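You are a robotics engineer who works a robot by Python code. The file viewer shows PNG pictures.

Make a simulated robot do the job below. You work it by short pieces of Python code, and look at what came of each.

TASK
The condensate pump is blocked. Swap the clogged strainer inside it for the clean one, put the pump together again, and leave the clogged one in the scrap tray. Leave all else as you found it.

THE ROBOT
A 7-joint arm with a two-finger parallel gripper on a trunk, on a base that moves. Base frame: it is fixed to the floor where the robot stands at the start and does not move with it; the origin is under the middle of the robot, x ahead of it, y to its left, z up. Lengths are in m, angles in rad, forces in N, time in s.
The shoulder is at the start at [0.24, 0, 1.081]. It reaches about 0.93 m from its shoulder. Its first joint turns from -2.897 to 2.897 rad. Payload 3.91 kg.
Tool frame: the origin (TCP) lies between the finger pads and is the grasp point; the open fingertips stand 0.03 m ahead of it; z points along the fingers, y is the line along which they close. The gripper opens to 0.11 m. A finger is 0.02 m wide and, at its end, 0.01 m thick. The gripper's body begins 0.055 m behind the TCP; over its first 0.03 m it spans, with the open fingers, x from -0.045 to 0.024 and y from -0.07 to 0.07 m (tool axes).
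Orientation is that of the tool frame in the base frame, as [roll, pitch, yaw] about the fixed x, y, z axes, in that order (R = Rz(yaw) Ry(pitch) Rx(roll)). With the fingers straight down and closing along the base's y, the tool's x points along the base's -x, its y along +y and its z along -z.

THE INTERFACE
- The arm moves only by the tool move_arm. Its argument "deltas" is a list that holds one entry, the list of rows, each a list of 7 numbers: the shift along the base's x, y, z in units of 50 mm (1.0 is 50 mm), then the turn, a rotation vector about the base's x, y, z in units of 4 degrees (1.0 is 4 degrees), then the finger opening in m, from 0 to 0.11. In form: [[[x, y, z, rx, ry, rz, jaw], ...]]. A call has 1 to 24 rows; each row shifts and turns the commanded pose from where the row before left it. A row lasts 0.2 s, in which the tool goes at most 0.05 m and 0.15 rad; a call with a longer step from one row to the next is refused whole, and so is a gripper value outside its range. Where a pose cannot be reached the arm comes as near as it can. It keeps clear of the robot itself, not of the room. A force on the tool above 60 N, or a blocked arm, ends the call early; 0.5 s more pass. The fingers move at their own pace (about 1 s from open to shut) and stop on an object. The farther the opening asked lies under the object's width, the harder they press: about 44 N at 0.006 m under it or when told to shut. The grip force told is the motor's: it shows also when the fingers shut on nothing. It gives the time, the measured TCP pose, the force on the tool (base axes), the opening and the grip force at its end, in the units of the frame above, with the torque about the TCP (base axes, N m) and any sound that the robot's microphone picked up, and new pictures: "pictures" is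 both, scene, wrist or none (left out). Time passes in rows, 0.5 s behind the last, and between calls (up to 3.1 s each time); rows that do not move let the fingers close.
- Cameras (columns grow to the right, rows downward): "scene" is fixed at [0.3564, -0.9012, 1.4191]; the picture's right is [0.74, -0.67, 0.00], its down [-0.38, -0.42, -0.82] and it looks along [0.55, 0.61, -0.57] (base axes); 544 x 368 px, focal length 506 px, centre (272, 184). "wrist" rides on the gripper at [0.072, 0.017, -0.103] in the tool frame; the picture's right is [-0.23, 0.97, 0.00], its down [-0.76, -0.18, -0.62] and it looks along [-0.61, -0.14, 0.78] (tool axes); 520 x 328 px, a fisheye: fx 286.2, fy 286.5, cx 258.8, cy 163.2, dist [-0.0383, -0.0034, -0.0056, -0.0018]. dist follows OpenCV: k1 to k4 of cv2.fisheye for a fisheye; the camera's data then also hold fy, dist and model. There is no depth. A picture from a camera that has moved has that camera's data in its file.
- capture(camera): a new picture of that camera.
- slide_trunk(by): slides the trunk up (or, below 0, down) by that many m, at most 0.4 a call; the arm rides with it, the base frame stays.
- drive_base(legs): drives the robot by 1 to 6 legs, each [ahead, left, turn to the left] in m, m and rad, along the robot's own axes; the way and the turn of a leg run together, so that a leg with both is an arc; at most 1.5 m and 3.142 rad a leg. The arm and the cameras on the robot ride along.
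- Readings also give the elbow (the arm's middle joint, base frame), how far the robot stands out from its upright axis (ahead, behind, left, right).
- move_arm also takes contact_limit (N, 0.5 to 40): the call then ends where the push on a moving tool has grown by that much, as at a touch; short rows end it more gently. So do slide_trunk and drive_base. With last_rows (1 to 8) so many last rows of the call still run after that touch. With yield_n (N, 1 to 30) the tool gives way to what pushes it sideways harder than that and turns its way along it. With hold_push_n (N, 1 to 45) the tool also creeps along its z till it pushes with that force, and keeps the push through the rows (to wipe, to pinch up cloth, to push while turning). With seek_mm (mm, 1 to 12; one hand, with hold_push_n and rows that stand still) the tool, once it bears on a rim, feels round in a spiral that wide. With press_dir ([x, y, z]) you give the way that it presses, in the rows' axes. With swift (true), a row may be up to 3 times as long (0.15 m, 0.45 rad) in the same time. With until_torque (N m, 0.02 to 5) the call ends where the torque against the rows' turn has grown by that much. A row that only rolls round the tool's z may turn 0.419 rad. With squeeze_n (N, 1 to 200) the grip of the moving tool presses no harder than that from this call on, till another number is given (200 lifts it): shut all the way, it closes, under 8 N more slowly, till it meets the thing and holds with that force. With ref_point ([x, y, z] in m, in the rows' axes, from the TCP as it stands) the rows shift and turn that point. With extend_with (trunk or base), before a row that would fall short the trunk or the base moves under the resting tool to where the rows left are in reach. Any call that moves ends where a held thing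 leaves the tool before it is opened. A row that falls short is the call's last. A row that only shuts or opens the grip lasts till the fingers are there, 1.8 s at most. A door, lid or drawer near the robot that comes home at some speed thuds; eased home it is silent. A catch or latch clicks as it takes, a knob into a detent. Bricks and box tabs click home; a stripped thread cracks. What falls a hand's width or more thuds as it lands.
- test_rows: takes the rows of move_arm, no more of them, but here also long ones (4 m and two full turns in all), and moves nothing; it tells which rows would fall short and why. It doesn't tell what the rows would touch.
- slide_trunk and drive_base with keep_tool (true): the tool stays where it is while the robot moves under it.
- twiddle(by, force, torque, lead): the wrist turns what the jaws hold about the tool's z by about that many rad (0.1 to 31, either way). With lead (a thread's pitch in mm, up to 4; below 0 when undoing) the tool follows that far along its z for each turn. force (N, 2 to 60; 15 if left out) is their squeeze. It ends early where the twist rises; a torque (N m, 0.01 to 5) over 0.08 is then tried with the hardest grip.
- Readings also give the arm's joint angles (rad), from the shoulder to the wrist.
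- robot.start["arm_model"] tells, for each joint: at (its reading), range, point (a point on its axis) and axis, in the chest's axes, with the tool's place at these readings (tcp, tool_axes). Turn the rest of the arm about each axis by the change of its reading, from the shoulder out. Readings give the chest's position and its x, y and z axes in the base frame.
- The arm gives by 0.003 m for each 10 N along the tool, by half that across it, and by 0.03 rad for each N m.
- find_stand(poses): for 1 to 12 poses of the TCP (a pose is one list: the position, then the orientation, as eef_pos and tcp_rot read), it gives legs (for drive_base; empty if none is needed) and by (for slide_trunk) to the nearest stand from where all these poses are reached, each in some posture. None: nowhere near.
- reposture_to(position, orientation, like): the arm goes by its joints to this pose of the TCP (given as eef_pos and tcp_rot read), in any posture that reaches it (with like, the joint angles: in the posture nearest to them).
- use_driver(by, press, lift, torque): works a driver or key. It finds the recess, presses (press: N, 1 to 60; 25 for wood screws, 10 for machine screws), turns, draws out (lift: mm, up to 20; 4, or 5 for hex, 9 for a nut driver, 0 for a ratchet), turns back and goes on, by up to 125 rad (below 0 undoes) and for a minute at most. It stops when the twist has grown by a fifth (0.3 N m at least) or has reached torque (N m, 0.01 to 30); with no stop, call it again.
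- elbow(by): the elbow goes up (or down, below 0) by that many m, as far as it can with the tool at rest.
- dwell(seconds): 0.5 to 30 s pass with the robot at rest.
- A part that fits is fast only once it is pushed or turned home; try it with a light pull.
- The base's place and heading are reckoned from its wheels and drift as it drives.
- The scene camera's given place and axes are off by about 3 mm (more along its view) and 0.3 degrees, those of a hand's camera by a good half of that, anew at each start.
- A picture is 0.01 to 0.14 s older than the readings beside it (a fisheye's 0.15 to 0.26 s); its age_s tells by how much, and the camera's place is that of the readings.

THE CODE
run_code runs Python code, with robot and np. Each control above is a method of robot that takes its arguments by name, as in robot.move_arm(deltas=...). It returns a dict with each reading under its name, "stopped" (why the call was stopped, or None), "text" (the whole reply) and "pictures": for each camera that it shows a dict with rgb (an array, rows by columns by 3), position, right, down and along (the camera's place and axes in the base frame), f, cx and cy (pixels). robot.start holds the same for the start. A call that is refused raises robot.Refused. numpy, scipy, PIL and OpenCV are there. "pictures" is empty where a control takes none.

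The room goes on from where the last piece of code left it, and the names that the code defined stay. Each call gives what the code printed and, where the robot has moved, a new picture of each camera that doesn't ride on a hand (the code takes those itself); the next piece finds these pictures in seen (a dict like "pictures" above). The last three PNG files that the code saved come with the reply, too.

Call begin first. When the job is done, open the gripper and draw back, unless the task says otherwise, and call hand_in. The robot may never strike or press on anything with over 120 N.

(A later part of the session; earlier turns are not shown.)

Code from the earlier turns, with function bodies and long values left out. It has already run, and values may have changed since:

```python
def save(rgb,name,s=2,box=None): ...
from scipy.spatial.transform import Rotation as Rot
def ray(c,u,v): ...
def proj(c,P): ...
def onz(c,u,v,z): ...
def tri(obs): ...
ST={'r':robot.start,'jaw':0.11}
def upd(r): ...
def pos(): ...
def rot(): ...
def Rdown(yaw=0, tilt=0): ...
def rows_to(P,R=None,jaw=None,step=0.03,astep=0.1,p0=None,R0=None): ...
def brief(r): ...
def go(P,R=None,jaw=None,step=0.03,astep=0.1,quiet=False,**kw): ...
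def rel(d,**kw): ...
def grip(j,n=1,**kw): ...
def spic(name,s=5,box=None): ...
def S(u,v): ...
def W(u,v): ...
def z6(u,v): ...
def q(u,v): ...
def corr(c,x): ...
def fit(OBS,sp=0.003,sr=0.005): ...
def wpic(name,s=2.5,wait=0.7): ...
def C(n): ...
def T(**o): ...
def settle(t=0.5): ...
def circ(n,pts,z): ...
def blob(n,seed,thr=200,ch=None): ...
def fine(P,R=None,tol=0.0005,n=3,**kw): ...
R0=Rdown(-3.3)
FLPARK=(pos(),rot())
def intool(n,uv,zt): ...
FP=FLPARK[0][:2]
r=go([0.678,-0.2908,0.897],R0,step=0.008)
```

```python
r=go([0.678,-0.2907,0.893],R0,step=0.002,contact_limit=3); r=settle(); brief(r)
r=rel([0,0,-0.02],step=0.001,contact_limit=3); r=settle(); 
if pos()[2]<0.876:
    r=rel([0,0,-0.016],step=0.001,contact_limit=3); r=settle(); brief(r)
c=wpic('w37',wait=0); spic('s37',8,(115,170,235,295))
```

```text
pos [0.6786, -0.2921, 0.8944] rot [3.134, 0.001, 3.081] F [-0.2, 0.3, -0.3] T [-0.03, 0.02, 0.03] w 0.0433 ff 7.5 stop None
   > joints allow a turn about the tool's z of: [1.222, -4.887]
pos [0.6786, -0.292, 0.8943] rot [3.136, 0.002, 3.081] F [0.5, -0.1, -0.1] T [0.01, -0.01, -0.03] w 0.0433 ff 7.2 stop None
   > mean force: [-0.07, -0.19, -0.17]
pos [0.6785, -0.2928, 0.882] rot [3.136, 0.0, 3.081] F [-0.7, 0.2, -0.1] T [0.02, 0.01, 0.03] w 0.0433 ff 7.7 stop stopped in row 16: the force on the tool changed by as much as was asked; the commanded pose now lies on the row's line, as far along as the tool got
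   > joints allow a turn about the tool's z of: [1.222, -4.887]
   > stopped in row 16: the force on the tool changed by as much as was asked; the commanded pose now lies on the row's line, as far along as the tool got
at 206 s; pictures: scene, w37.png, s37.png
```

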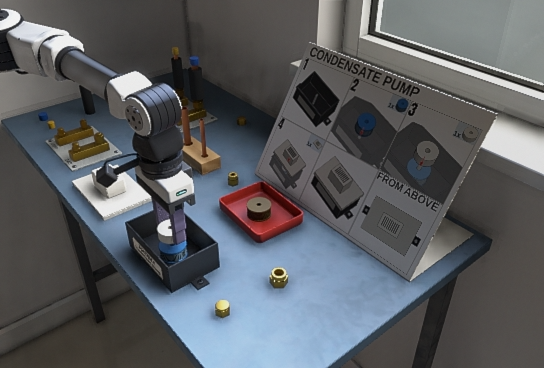

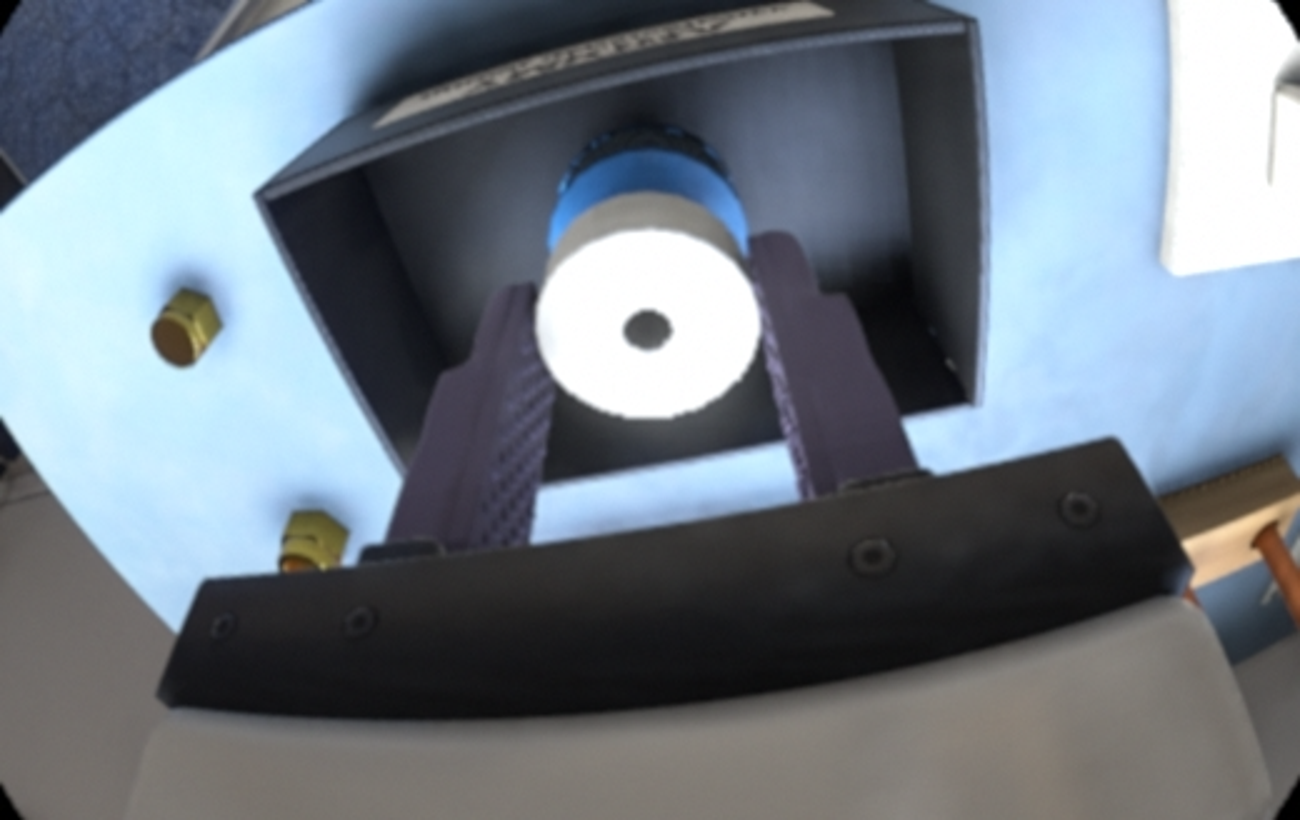

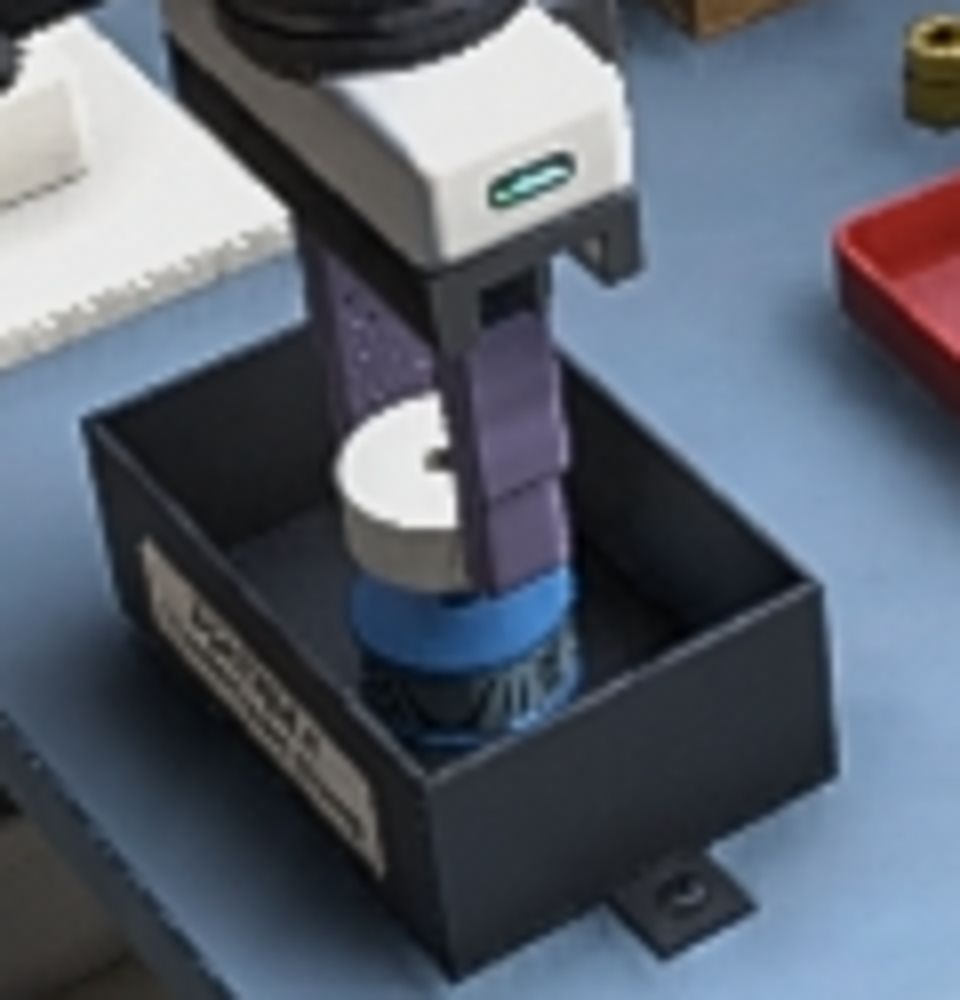

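```python
r=rel([-0.0002,0.0012,0]); r=settle(); brief(r)
r=rel([0,0,-0.012],step=0.001,contact_limit=4); r=settle(); brief(r)
if pos()[2]<0.875:
    r=rel([0,0,-0.014],step=0.001,contact_limit=4); r=settle(); brief(r)
c=wpic('w38',wait=0); spic('s38',8,(115,170,235,295))
```

```text
pos [0.6781, -0.2919, 0.8811] rot [3.141, 0.005, 3.081] F [-2.4, -1.4, 1.1] T [-0.07, 0.03, 0.01] w 0.0433 ff 7.8 stop None
   > joints allow a turn about the tool's z of: [1.222, -4.887]
pos [0.6781, -0.2918, 0.8812] rot [-3.141, 0.005, 3.081] F [-2.0, -1.5, 0.8] T [-0.03, 0.07, -0.02] w 0.0433 ff 7.0 stop None
   > mean force: [-2.19, -1.01, 0.07]
pos [0.678, -0.2918, 0.8686] rot [3.141, 0.005, 3.081] F [-1.5, 0.5, -0.2] T [-0.03, 0.06, 0.02] w 0.0433 ff 7.2 stop None
   > joints allow a turn about the tool's z of: [1.222, -4.887]
pos [0.678, -0.2917, 0.8686] rot [3.141, 0.005, 3.081] F [-2.3, -0.4, 0.2] T [0.0, 0.06, -0.02] w 0.0433 ff 7.3 stop None
   > mean force: [-2.65, -0.53, 0.12]
pos [0.6788, -0.2916, 0.8617] rot [3.141, 0.007, 3.081] F [-0.4, -0.1, -0.3] T [-0.02, 0.0, 0.02] w 0.0433 ff 7.8 stop stopped in row 13: the force on the tool changed by as much as was asked; the commanded pose now lies on the row's line, as far along as the tool got
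   > joints allow a turn about the tool's z of: [1.222, -4.887]
   > stopped in row 13: the force on the tool changed by as much as was asked; the commanded pose now lies on the row's line, as far along as the tool got
pos [0.6789, -0.2915, 0.8617] rot [3.141, 0.007, 3.081] F [-1.7, -1.8, -0.5] T [-0.02, 0.04, -0.01] w 0.0433 ff 7.1 stop None
   > mean force: [-0.32, -1.09, -0.18]
at 214 s; pictures: scene, w38.png, s38.png
```

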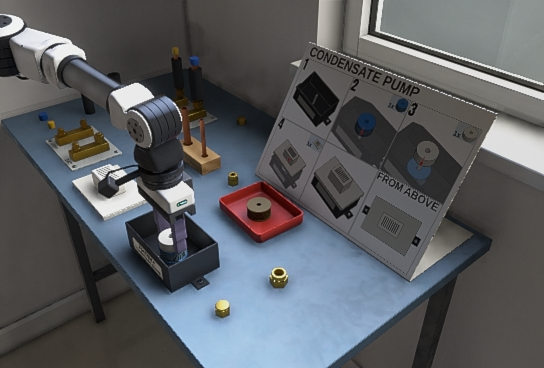

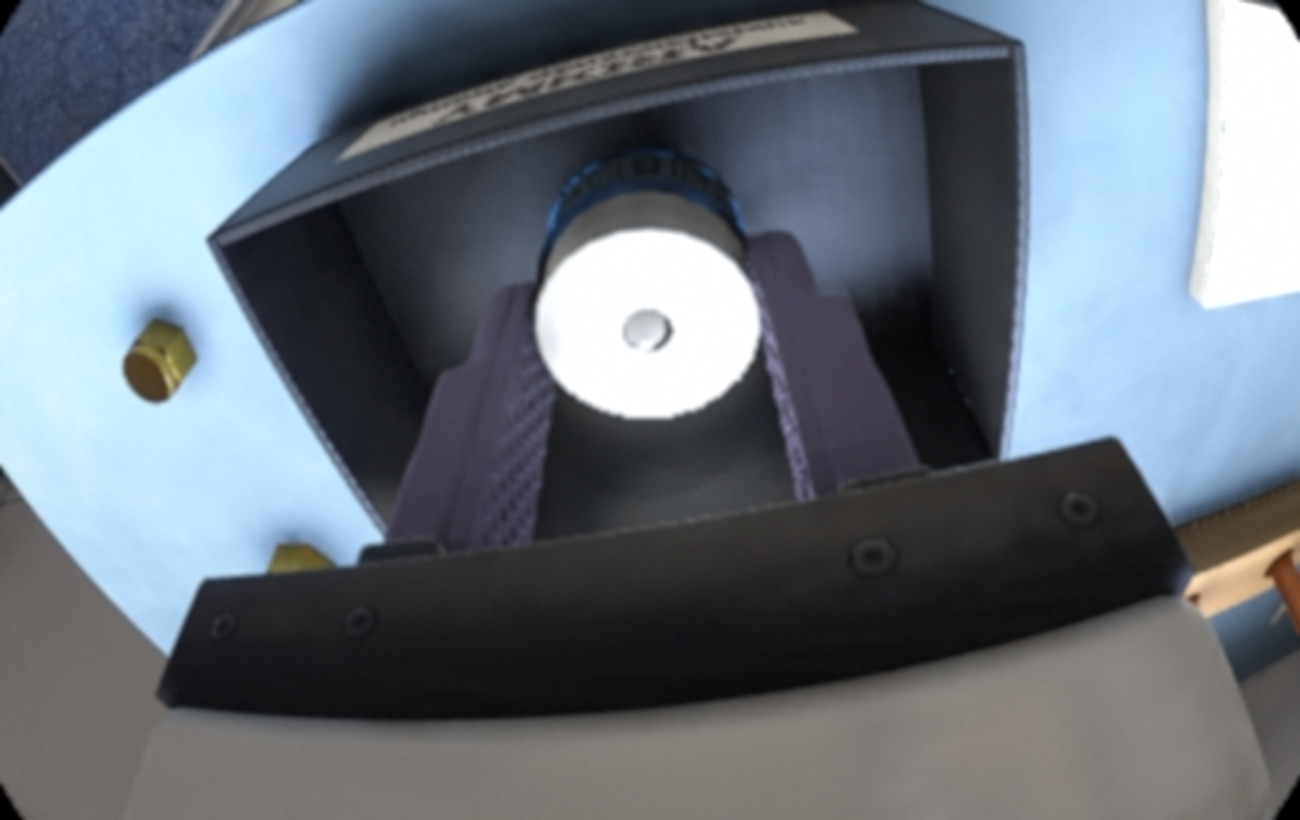

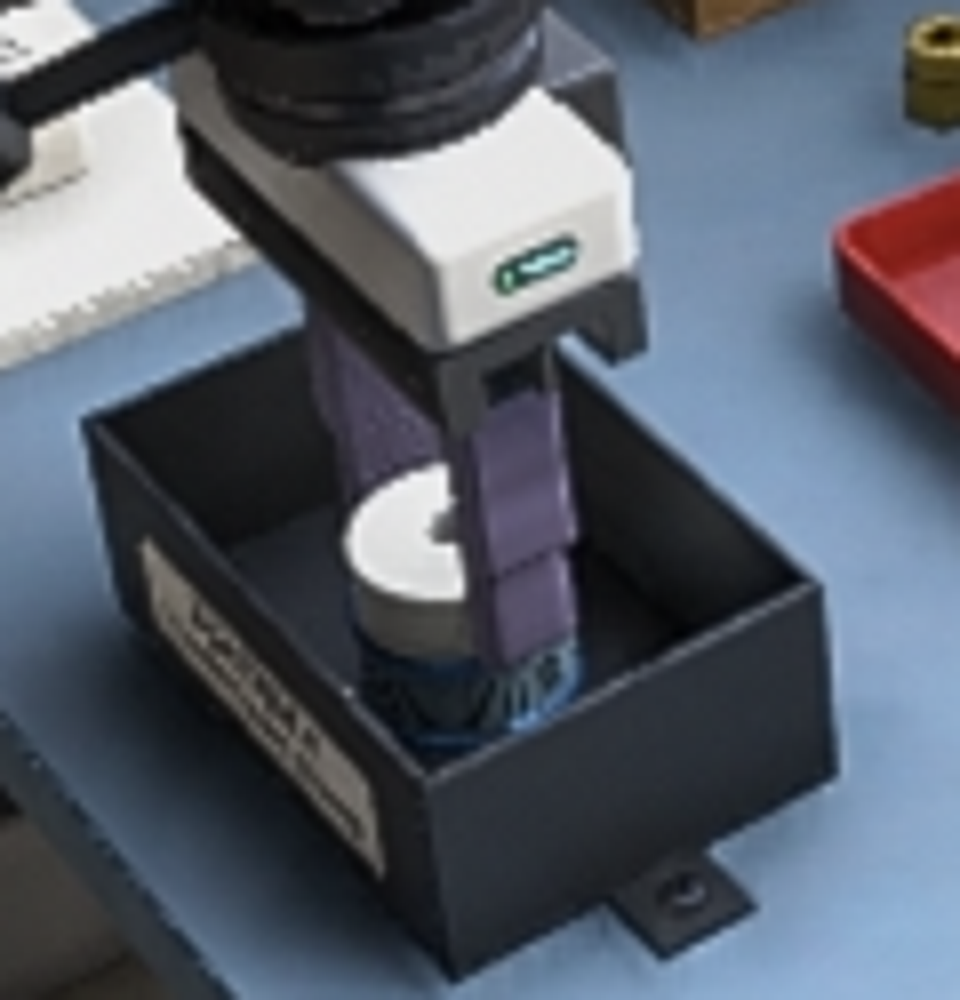

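```python
r=grip(0.068)
r=rel([0,0,0.09],step=0.012); c=wpic('w39'); spic('s39',12,(135,205,225,290))
LP=np.array([0.6895,-0.0403])
r=go([*LP,0.94],R0,jaw=0.095,step=0.03); settle()
r=go([*LP,0.8525],R0,step=0.01,contact_limit=4); fine([*LP,0.8525],R0,tol=0.001,n=2)
c=wpic('w40',wait=0)
```

```text
pos [0.6782, -0.29, 0.8612] rot [3.141, 0.007, 3.081] F [0.5, -0.2, -0.2] T [-0.02, 0.01, -0.01] w 0.0684 ff 0.1 stop None
   > mean force: [-0.39, -0.38, -0.5]
   > joints allow a turn about the tool's z of: [1.222, -4.887]
pos [0.68, -0.2906, 0.9493] rot [3.141, 0.007, 3.081] F [-0.7, 0.9, -0.1] T [-0.02, 0.02, -0.01] w 0.0684 ff 0.1 stop None
   > joints allow a turn about the tool's z of: [1.222, -4.887]
pos [0.6866, -0.0408, 0.9426] rot [3.141, 0.003, 3.081] F [-0.3, 0.5, -0.1] T [-0.02, -0.02, -0.01] w 0.0952 ff 0.1 stop None
   > joints allow a turn about the tool's z of: [0.873, -5.236]
pos [0.6915, -0.041, 0.8536] rot [-3.137, -0.006, 3.089] F [0.5, 0.2, 0.0] T [0.02, 0.0, 0.04] w 0.0952 ff 0.1 stop None
   > joints allow a turn about the tool's z of: [0.873, -5.061]
fine err mm [ 1.1 -1.1  0.1] [3.138, 0.001, 3.081] : [-0.39, 0.26, -0.02]
ft_
at 226 s; pictures: scene, w39.png, s39.png, w40.png
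```

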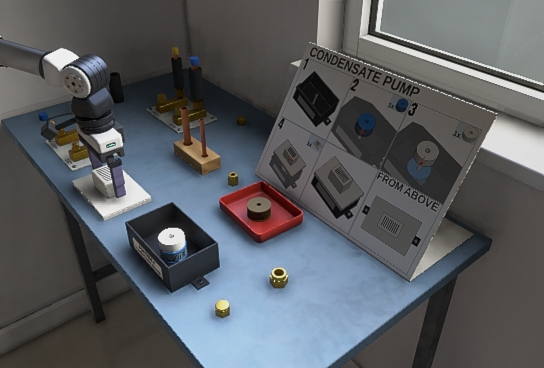

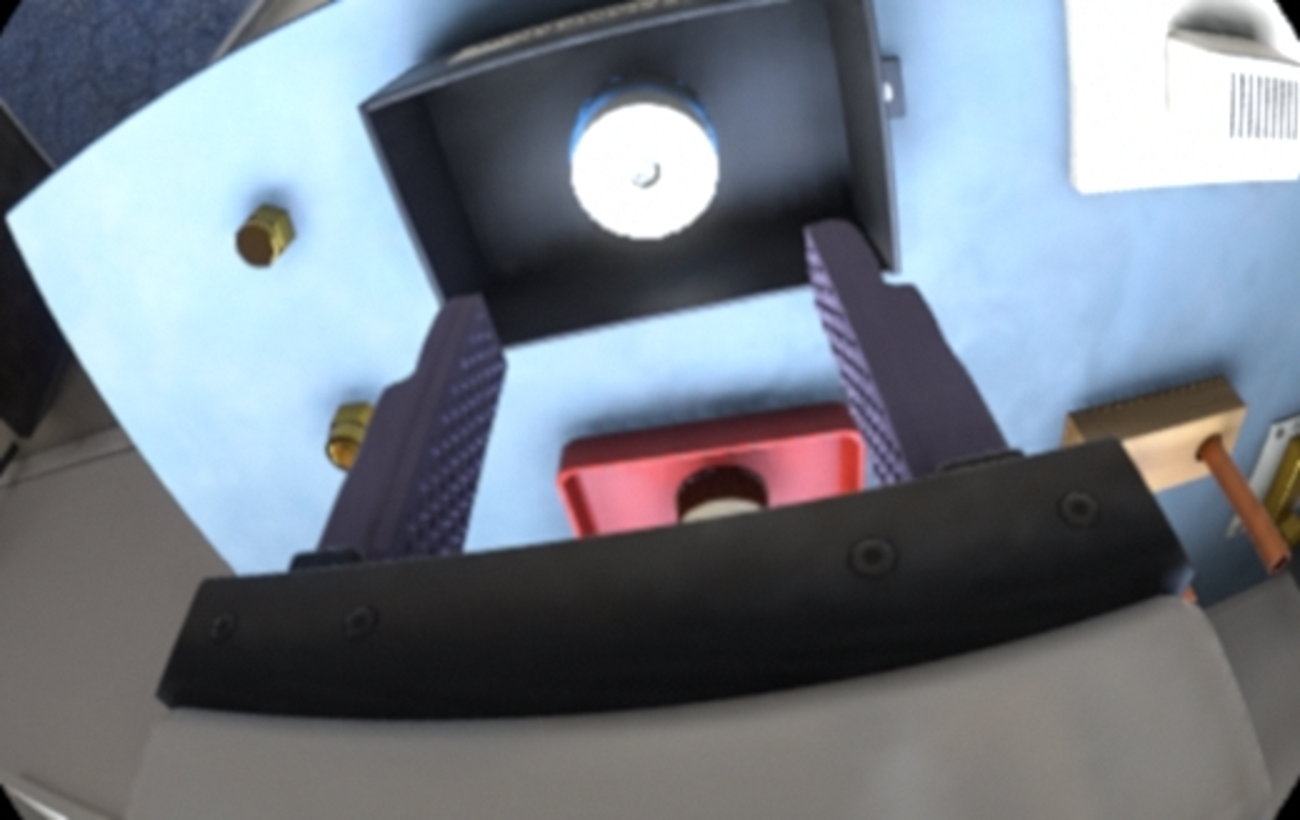

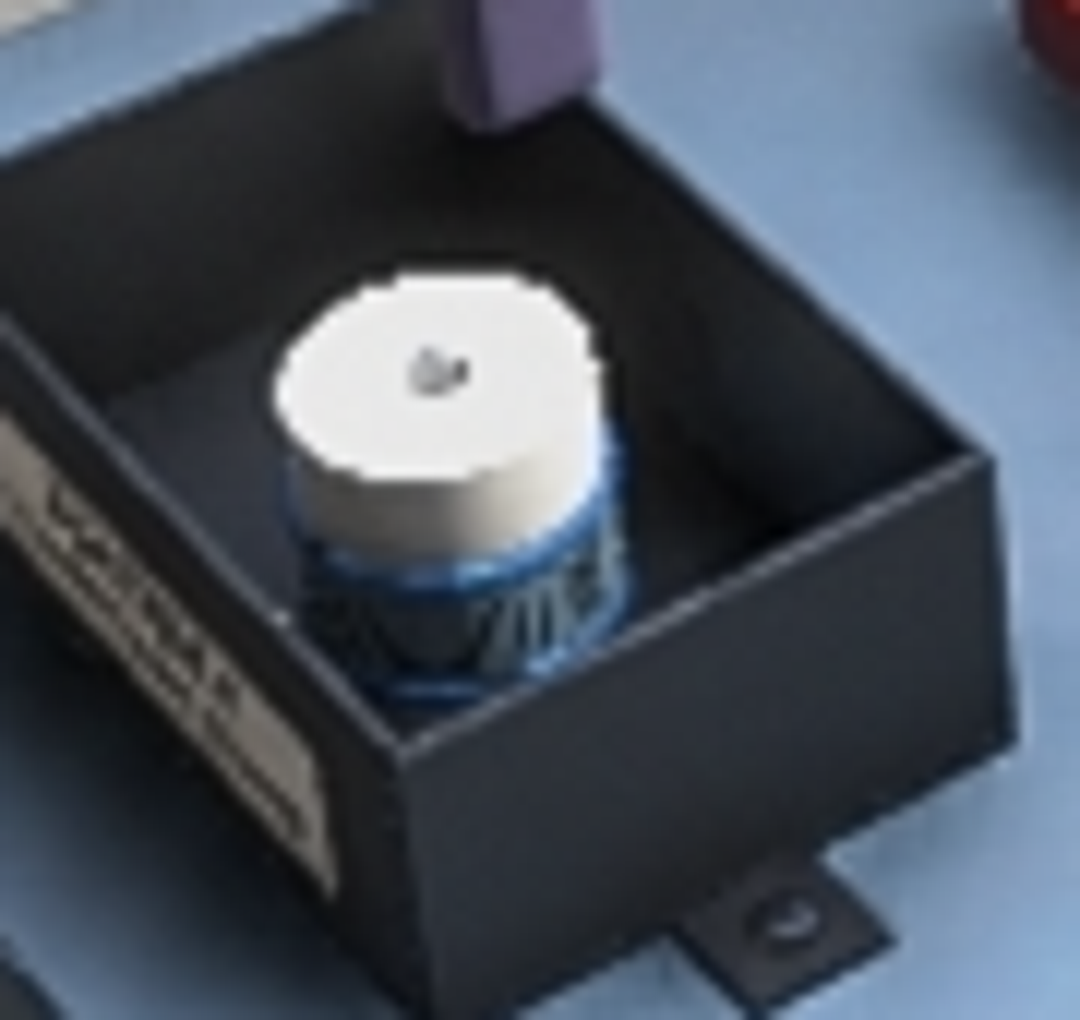

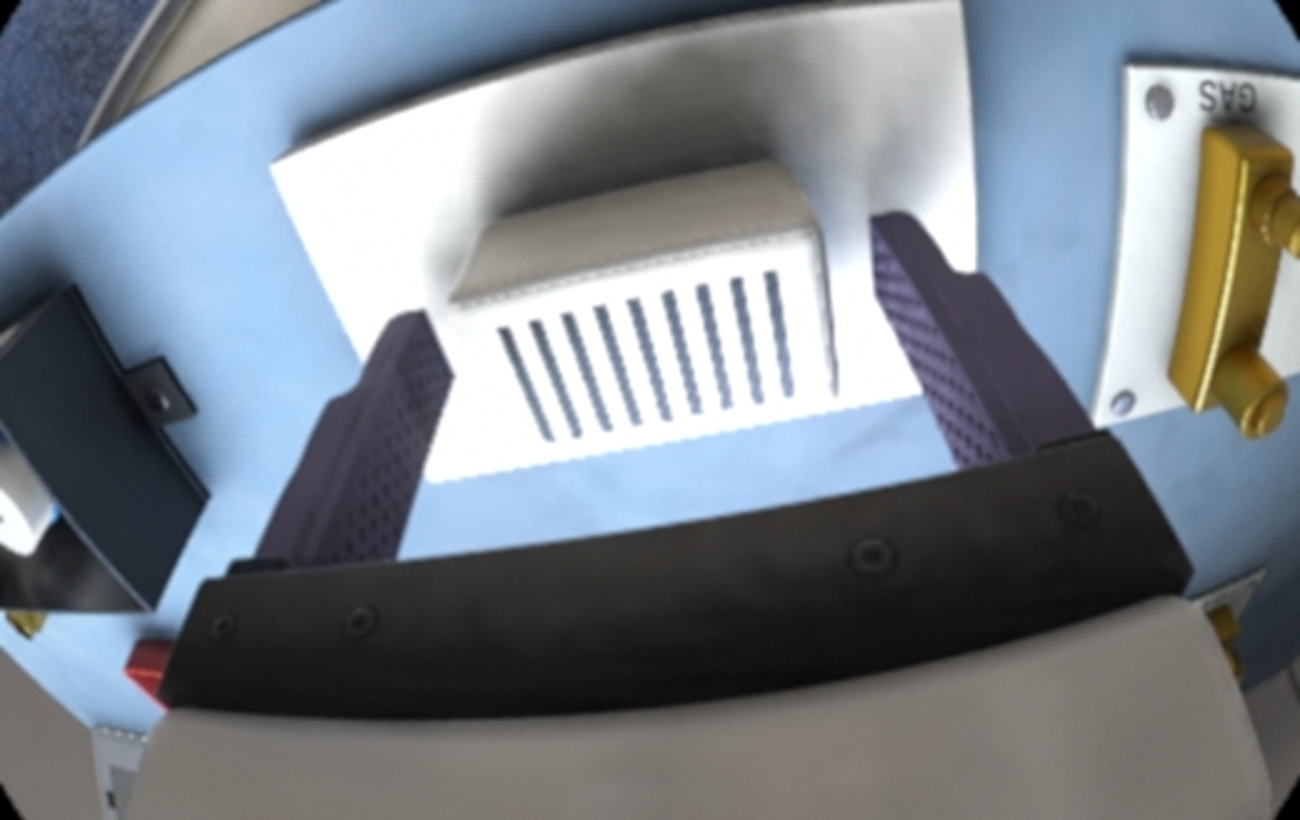

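```python
r=rel([-0.0012,0.0006,0]); settle()
r=grip(0.0,squeeze_n=35); r=settle(); brief(r)
r=rel([0,0,0.02],step=0.005)
r=rel([0,0,0.07],step=0.015)
r=go([0.6776,-0.2905,0.94],R0,step=0.025); settle()
r=go([0.6776,-0.2905,0.913],R0,step=0.005,contact_limit=4)
c=wpic('w41'); spic('s41',6,(90,130,250,300)); brief(ST['r'])
```

```text
pos [0.6876, -0.0397, 0.8543] rot [3.138, 0.001, 3.081] F [0.9, 0.6, -1.0] T [0.0, -0.01, 0.04] w 0.0952 ff 0.1 stop None
   > joints allow a turn about the tool's z of: [0.873, -5.061]
pos [0.6876, -0.0396, 0.8544] rot [3.139, 0.001, 3.088] F [-0.8, -0.4, 0.2] T [-0.15, -0.05, -0.05] w 0.0694 ff 34.6 stop None
   > mean force: [-0.25, 0.25, 0.04]
   > joints allow a turn about the tool's z of: [0.873, -5.061]
pos [0.6876, -0.0396, 0.8543] rot [3.139, 0.001, 3.089] F [1.1, 0.1, -1.1] T [-0.05, 0.02, 0.0] w 0.0694 ff 34.6 stop None
   > mean force: [-0.06, -0.03, 0.25]
pos [0.6865, -0.0398, 0.8748] rot [3.139, 0.001, 3.089] F [-0.4, 0.4, -1.5] T [-0.02, 0.03, 0.01] w 0.0694 ff 35.2 stop None
   > joints allow a turn about the tool's z of: [0.873, -5.236]
pos [0.6883, -0.0394, 0.9435] rot [3.14, 0.0, 3.092] F [0.3, -0.5, -2.3] T [-0.05, -0.01, 0.02] w 0.0694 ff 34.7 stop None
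   > joints allow a turn about the tool's z of: [0.873, -5.236]
pos [0.6771, -0.2922, 0.939] rot [-3.134, 0.001, 3.073] F [0.2, -0.4, -2.3] T [-0.04, 0.02, -0.02] w 0.0694 ff 34.1 stop None
   > joints allow a turn about the tool's z of: [1.222, -4.887]
pos [0.6759, -0.2888, 0.9138] rot [3.138, -0.002, 3.092] F [0.3, -0.2, -1.9] T [-0.01, 0.0, 0.0] w 0.0694 ff 34.4 stop None
   > joints allow a turn about the tool's z of: [1.222, -4.887]
pos [0.676, -0.2888, 0.914] rot [3.139, -0.003, 3.088] F [0.3, 0.3, -3.1] T [0.01, -0.02, 0.0] w 0.0694 ff 34.2 stop None
   > mean force: [0.07, -0.32, -2.2]
at 238 s; pictures: scene, w41.png, s41.png
```

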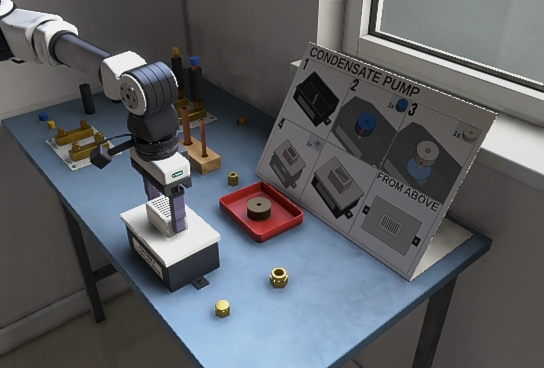

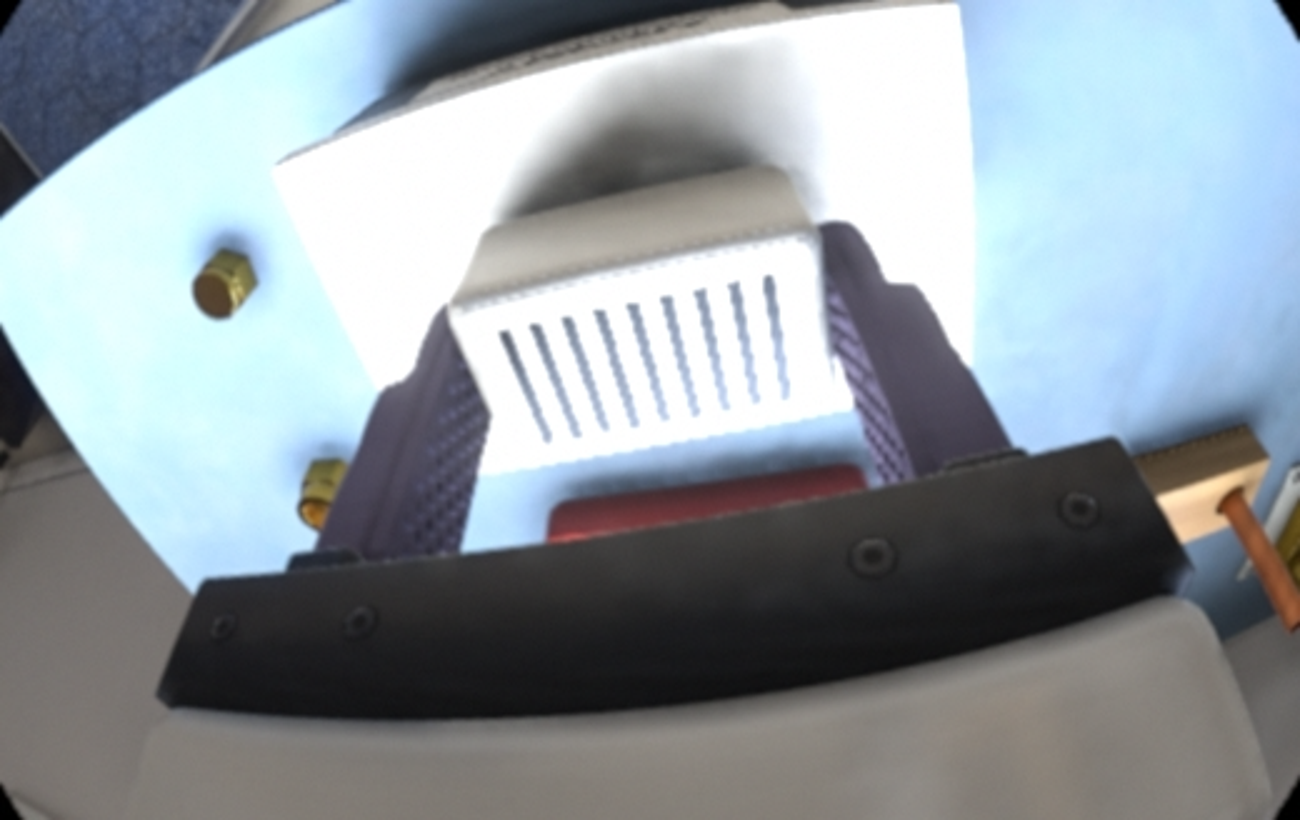

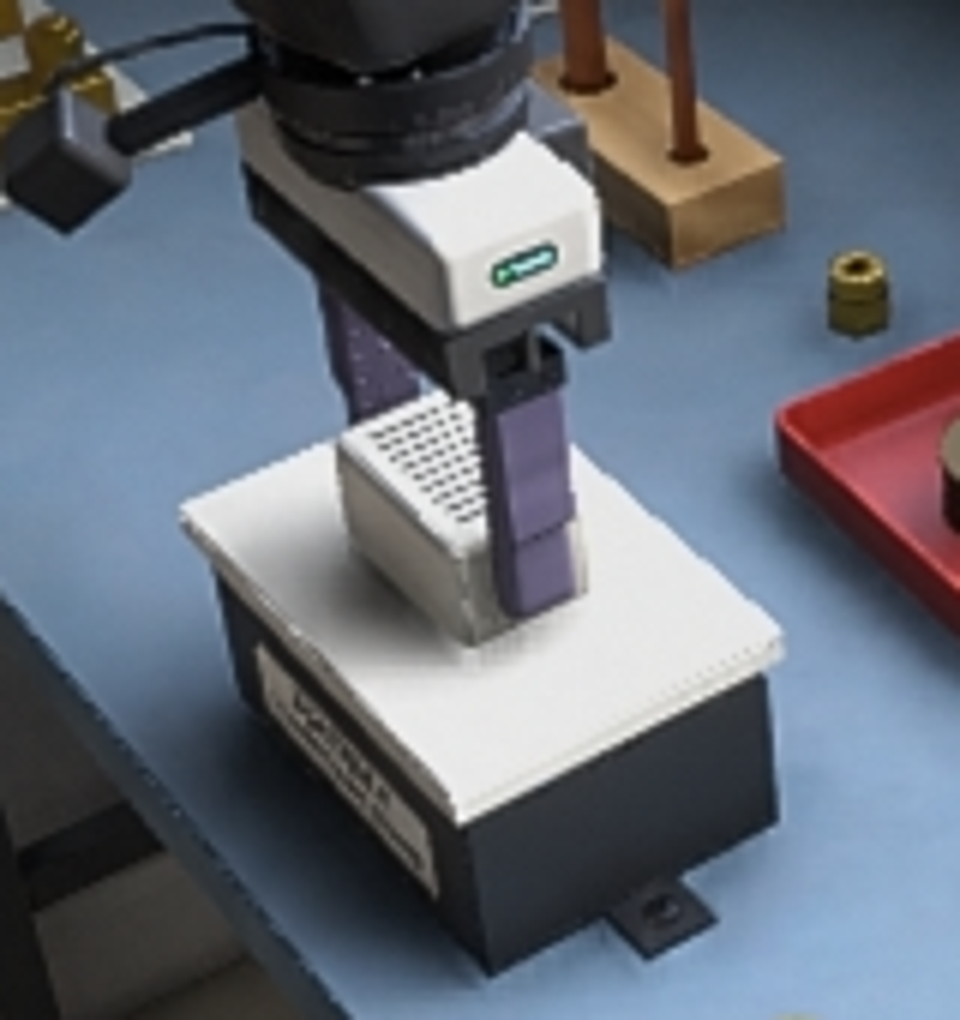

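```python
RL=Rot.from_euler('xyz',[np.pi,0,3.082])
r=go([0.6775,-0.2904,0.912],RL,step=0.002,contact_limit=4); r=settle(); brief(r)
r=rel([0,0,-0.016],step=0.001,contact_limit=6); r=settle(); brief(r)
c=wpic('w42',wait=0); spic('s42',6,(90,130,250,300))
```

```text
pos [0.6775, -0.2911, 0.9123] rot [-3.141, 0.007, 3.082] F [0.8, 0.0, -2.3] T [0.01, 0.0, 0.01] w 0.0694 ff 35.2 stop None
   > joints allow a turn about the tool's z of: [1.222, -4.887]
pos [0.6773, -0.2912, 0.9123] rot [-3.139, 0.006, 3.08] F [0.2, -0.8, -2.8] T [-0.02, 0.02, 0.01] w 0.0694 ff 34.8 stop None
   > mean force: [-0.01, 0.15, -2.21]
pos [0.6775, -0.2905, 0.9098] rot [3.139, -0.002, 3.082] F [0.5, 0.0, -2.7] T [-0.04, -0.01, -0.01] w 0.0694 ff 34.5 stop stopped in row 7: the force on the tool changed by as much as was asked; the commanded pose now lies on the row's line, as far along as the tool got
   > joints allow a turn about the tool's z of: [1.222, -4.887]
   > stopped in row 7: the force on the tool changed by as much as was asked; the commanded pose now lies on the row's line, as far along as the tool got
pos [0.6785, -0.2926, 0.9095] rot [3.137, -0.004, 3.082] F [-0.5, 1.2, -0.6] T [-0.08, 0.11, -0.03] w 0.0694 ff 34.7 stop None
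   > mean force: [-0.2, -0.46, -1.99]
at 241 s; pictures: scene, w42.png, s42.png
```

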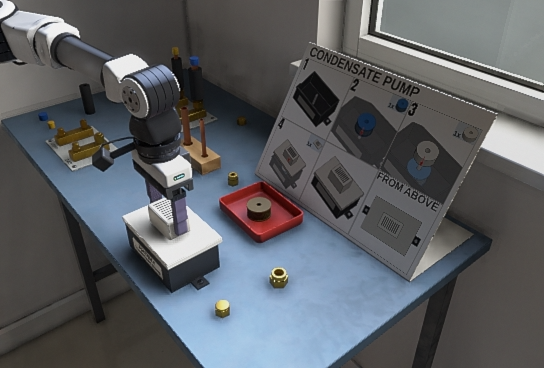

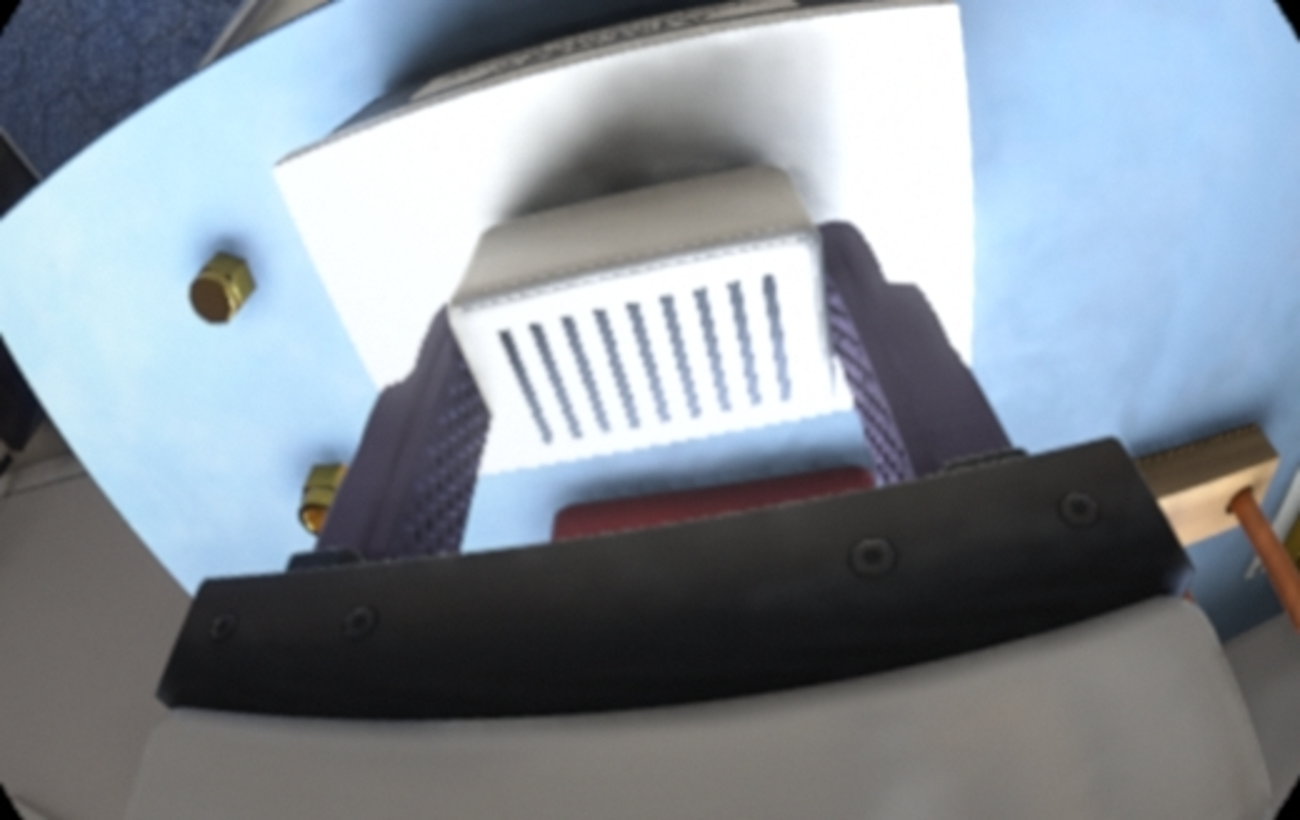

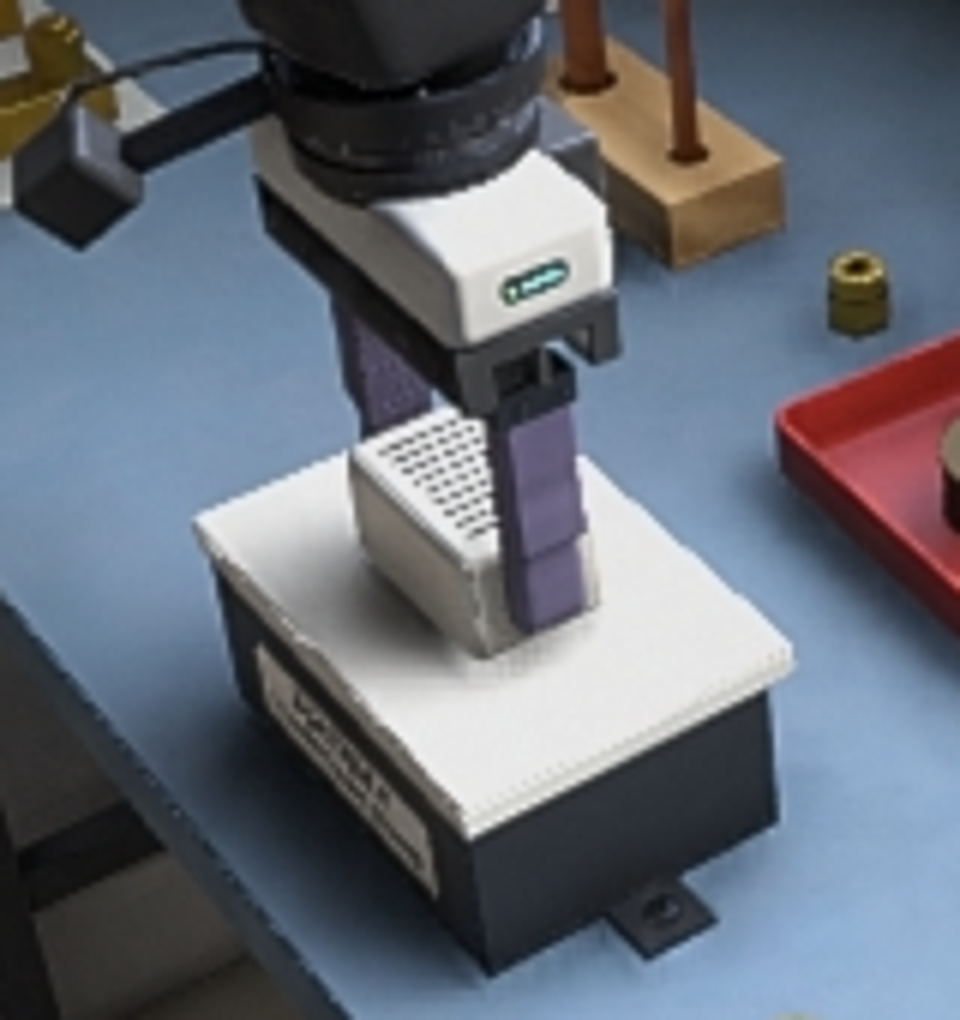

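```python
r=rel([-0.0008,0.0016,0.0015]); r=settle(); brief(r)
r=rel([0,0,-0.014],step=0.001,contact_limit=6); r=settle(); brief(r)
c=wpic('w43',wait=0); spic('s43',6,(90,130,250,300))
```

```text
pos [0.6771, -0.2903, 0.9108] rot [3.139, 0.001, 3.079] F [0.5, -0.7, -2.6] T [-0.01, -0.02, 0.01] w 0.0694 ff 34.5 stop None
   > joints allow a turn about the tool's z of: [1.222, -4.887]
pos [0.6773, -0.2903, 0.9107] rot [3.141, 0.0, 3.083] F [-0.6, -0.1, -2.5] T [0.0, -0.02, 0.0] w 0.0694 ff 34.5 stop None
   > mean force: [-0.09, -0.46, -2.12]
pos [0.6771, -0.2901, 0.9096] rot [3.141, 0.0, 3.083] F [0.4, 0.7, 1.0] T [0.17, 0.05, -0.01] w 0.0694 ff 34.8 stop stopped in row 6: the force on the tool changed by as much as was asked; the commanded pose now lies on the row's line, as far along as the tool got
   > joints allow a turn about the tool's z of: [1.222, -4.887]
   > stopped in row 6: the force on the tool changed by as much as was asked; the commanded pose now lies on the row's line, as far along as the tool got
pos [0.677, -0.2901, 0.9096] rot [3.141, 0.0, 3.083] F [0.5, 0.4, -0.3] T [-0.3, -0.11, 0.01] w 0.0694 ff 34.7 stop None
   > mean force: [-0.28, 0.19, 0.39]
at 245 s; pictures: scene, w43.png, s43.png
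```

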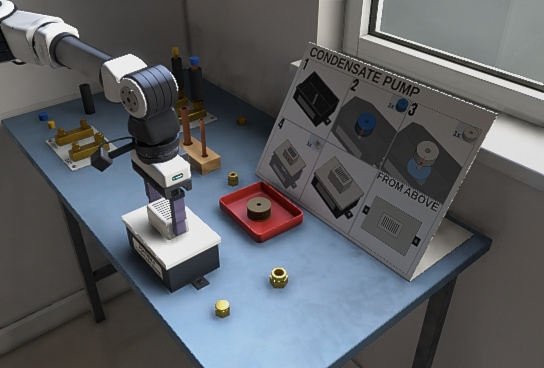

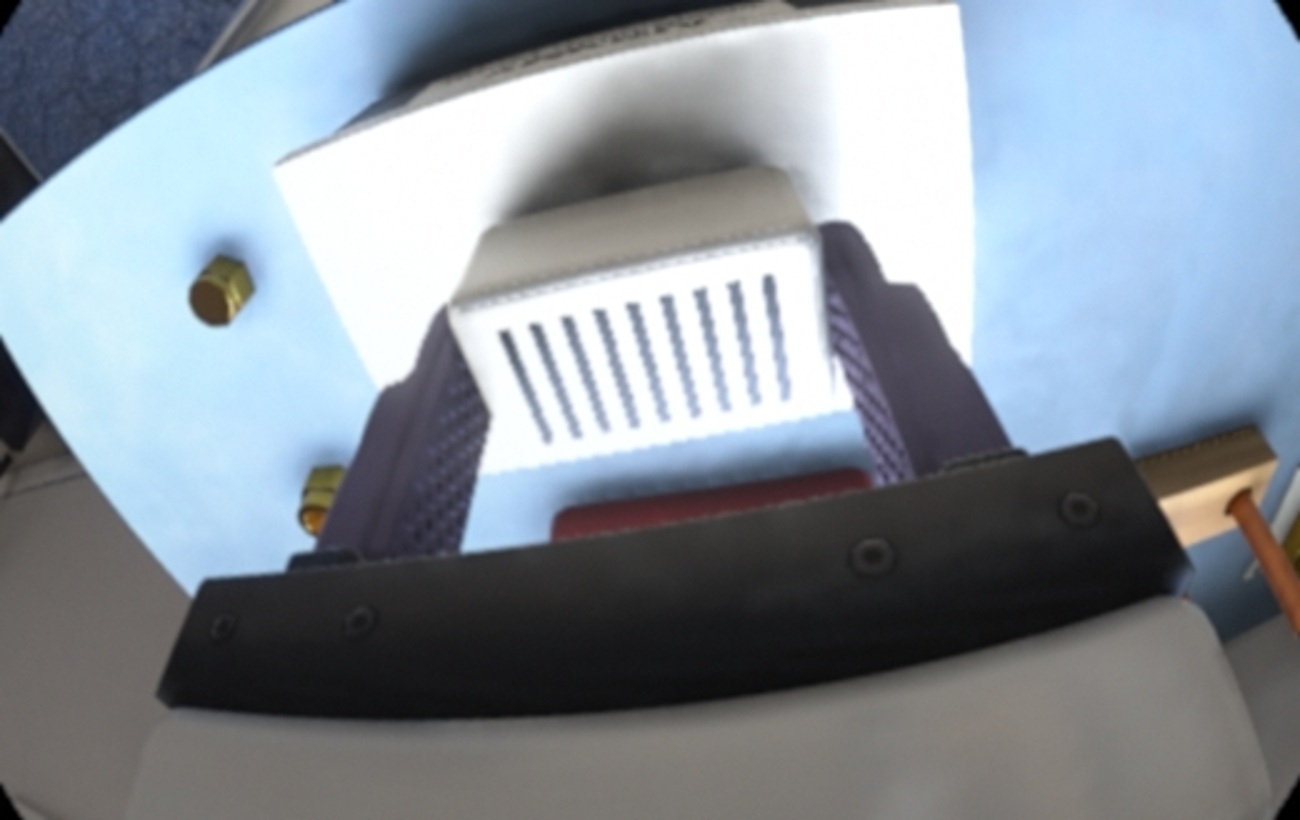

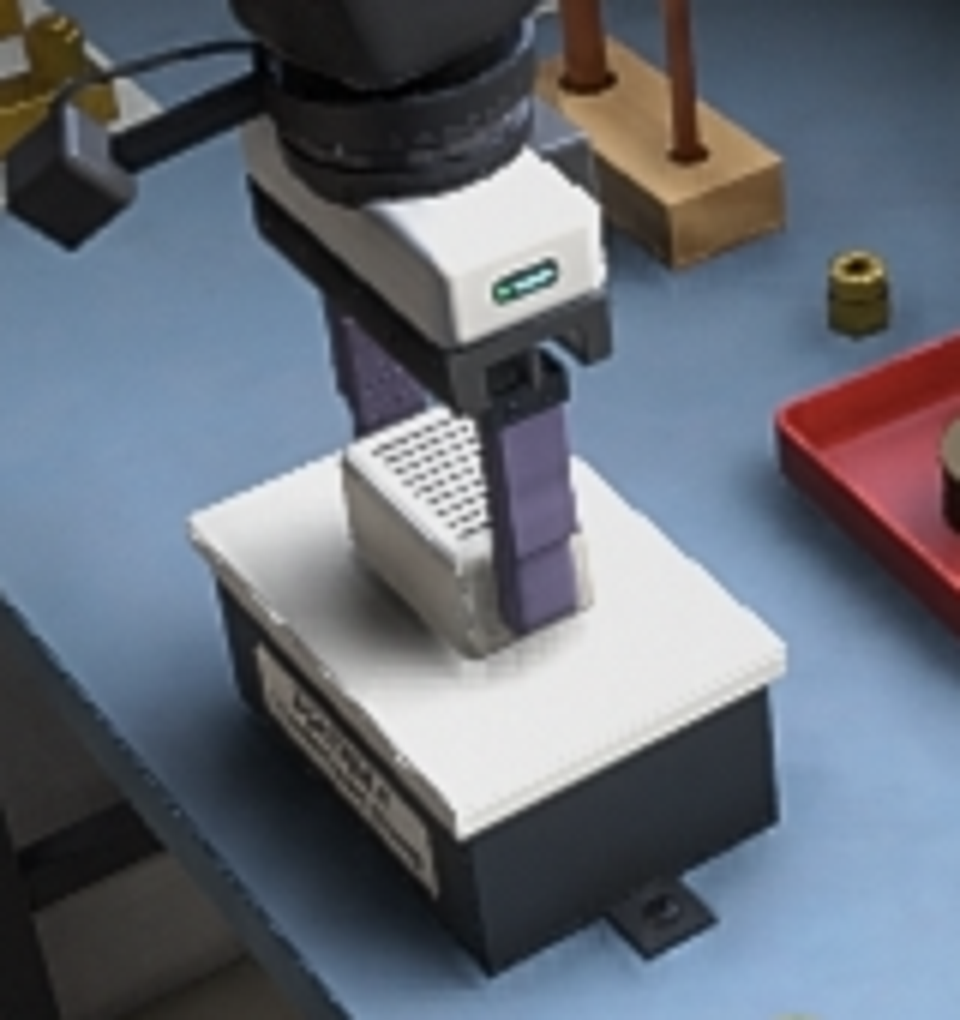

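```python
r=upd(robot.move_arm(deltas=[[[0,0,0,0,0,0,0.0]]*6],hold_push_n=14,seek_mm=4)); brief(r)
c=wpic('w44'); brief(ST['r']); spic('s44',6,(90,130,250,300))
```

```text
pos [0.6751, -0.2924, 0.9013] rot [-3.14, 0.003, 3.085] F [-2.4, 2.3, 1.0] T [-0.06, 0.0, -0.01] w 0.0694 ff 35.0 stop stopped in row 6: it sank and bears again, or is held from two sides; the commanded pose is now the measured one
   > mean force: [0.04, -0.89, 6.03]
   > joints allow a turn about the tool's z of: [1.222, -4.887]
   > the tool went since the first touch: [-0.0014, -0.0013, -0.0081]
   > heard: snap
   > stopped in row 6: it sank and bears again, or is held from two sides; the commanded pose is now the measured one
pos [0.6751, -0.2924, 0.9013] rot [-3.14, 0.003, 3.085] F [-2.6, 2.3, 0.1] T [-0.02, -0.04, 0.01] w 0.0694 ff 35.1 stop None
   > mean force: [-2.87, 1.97, 0.29]
at 256 s; pictures: scene, w44.png, s44.png
```

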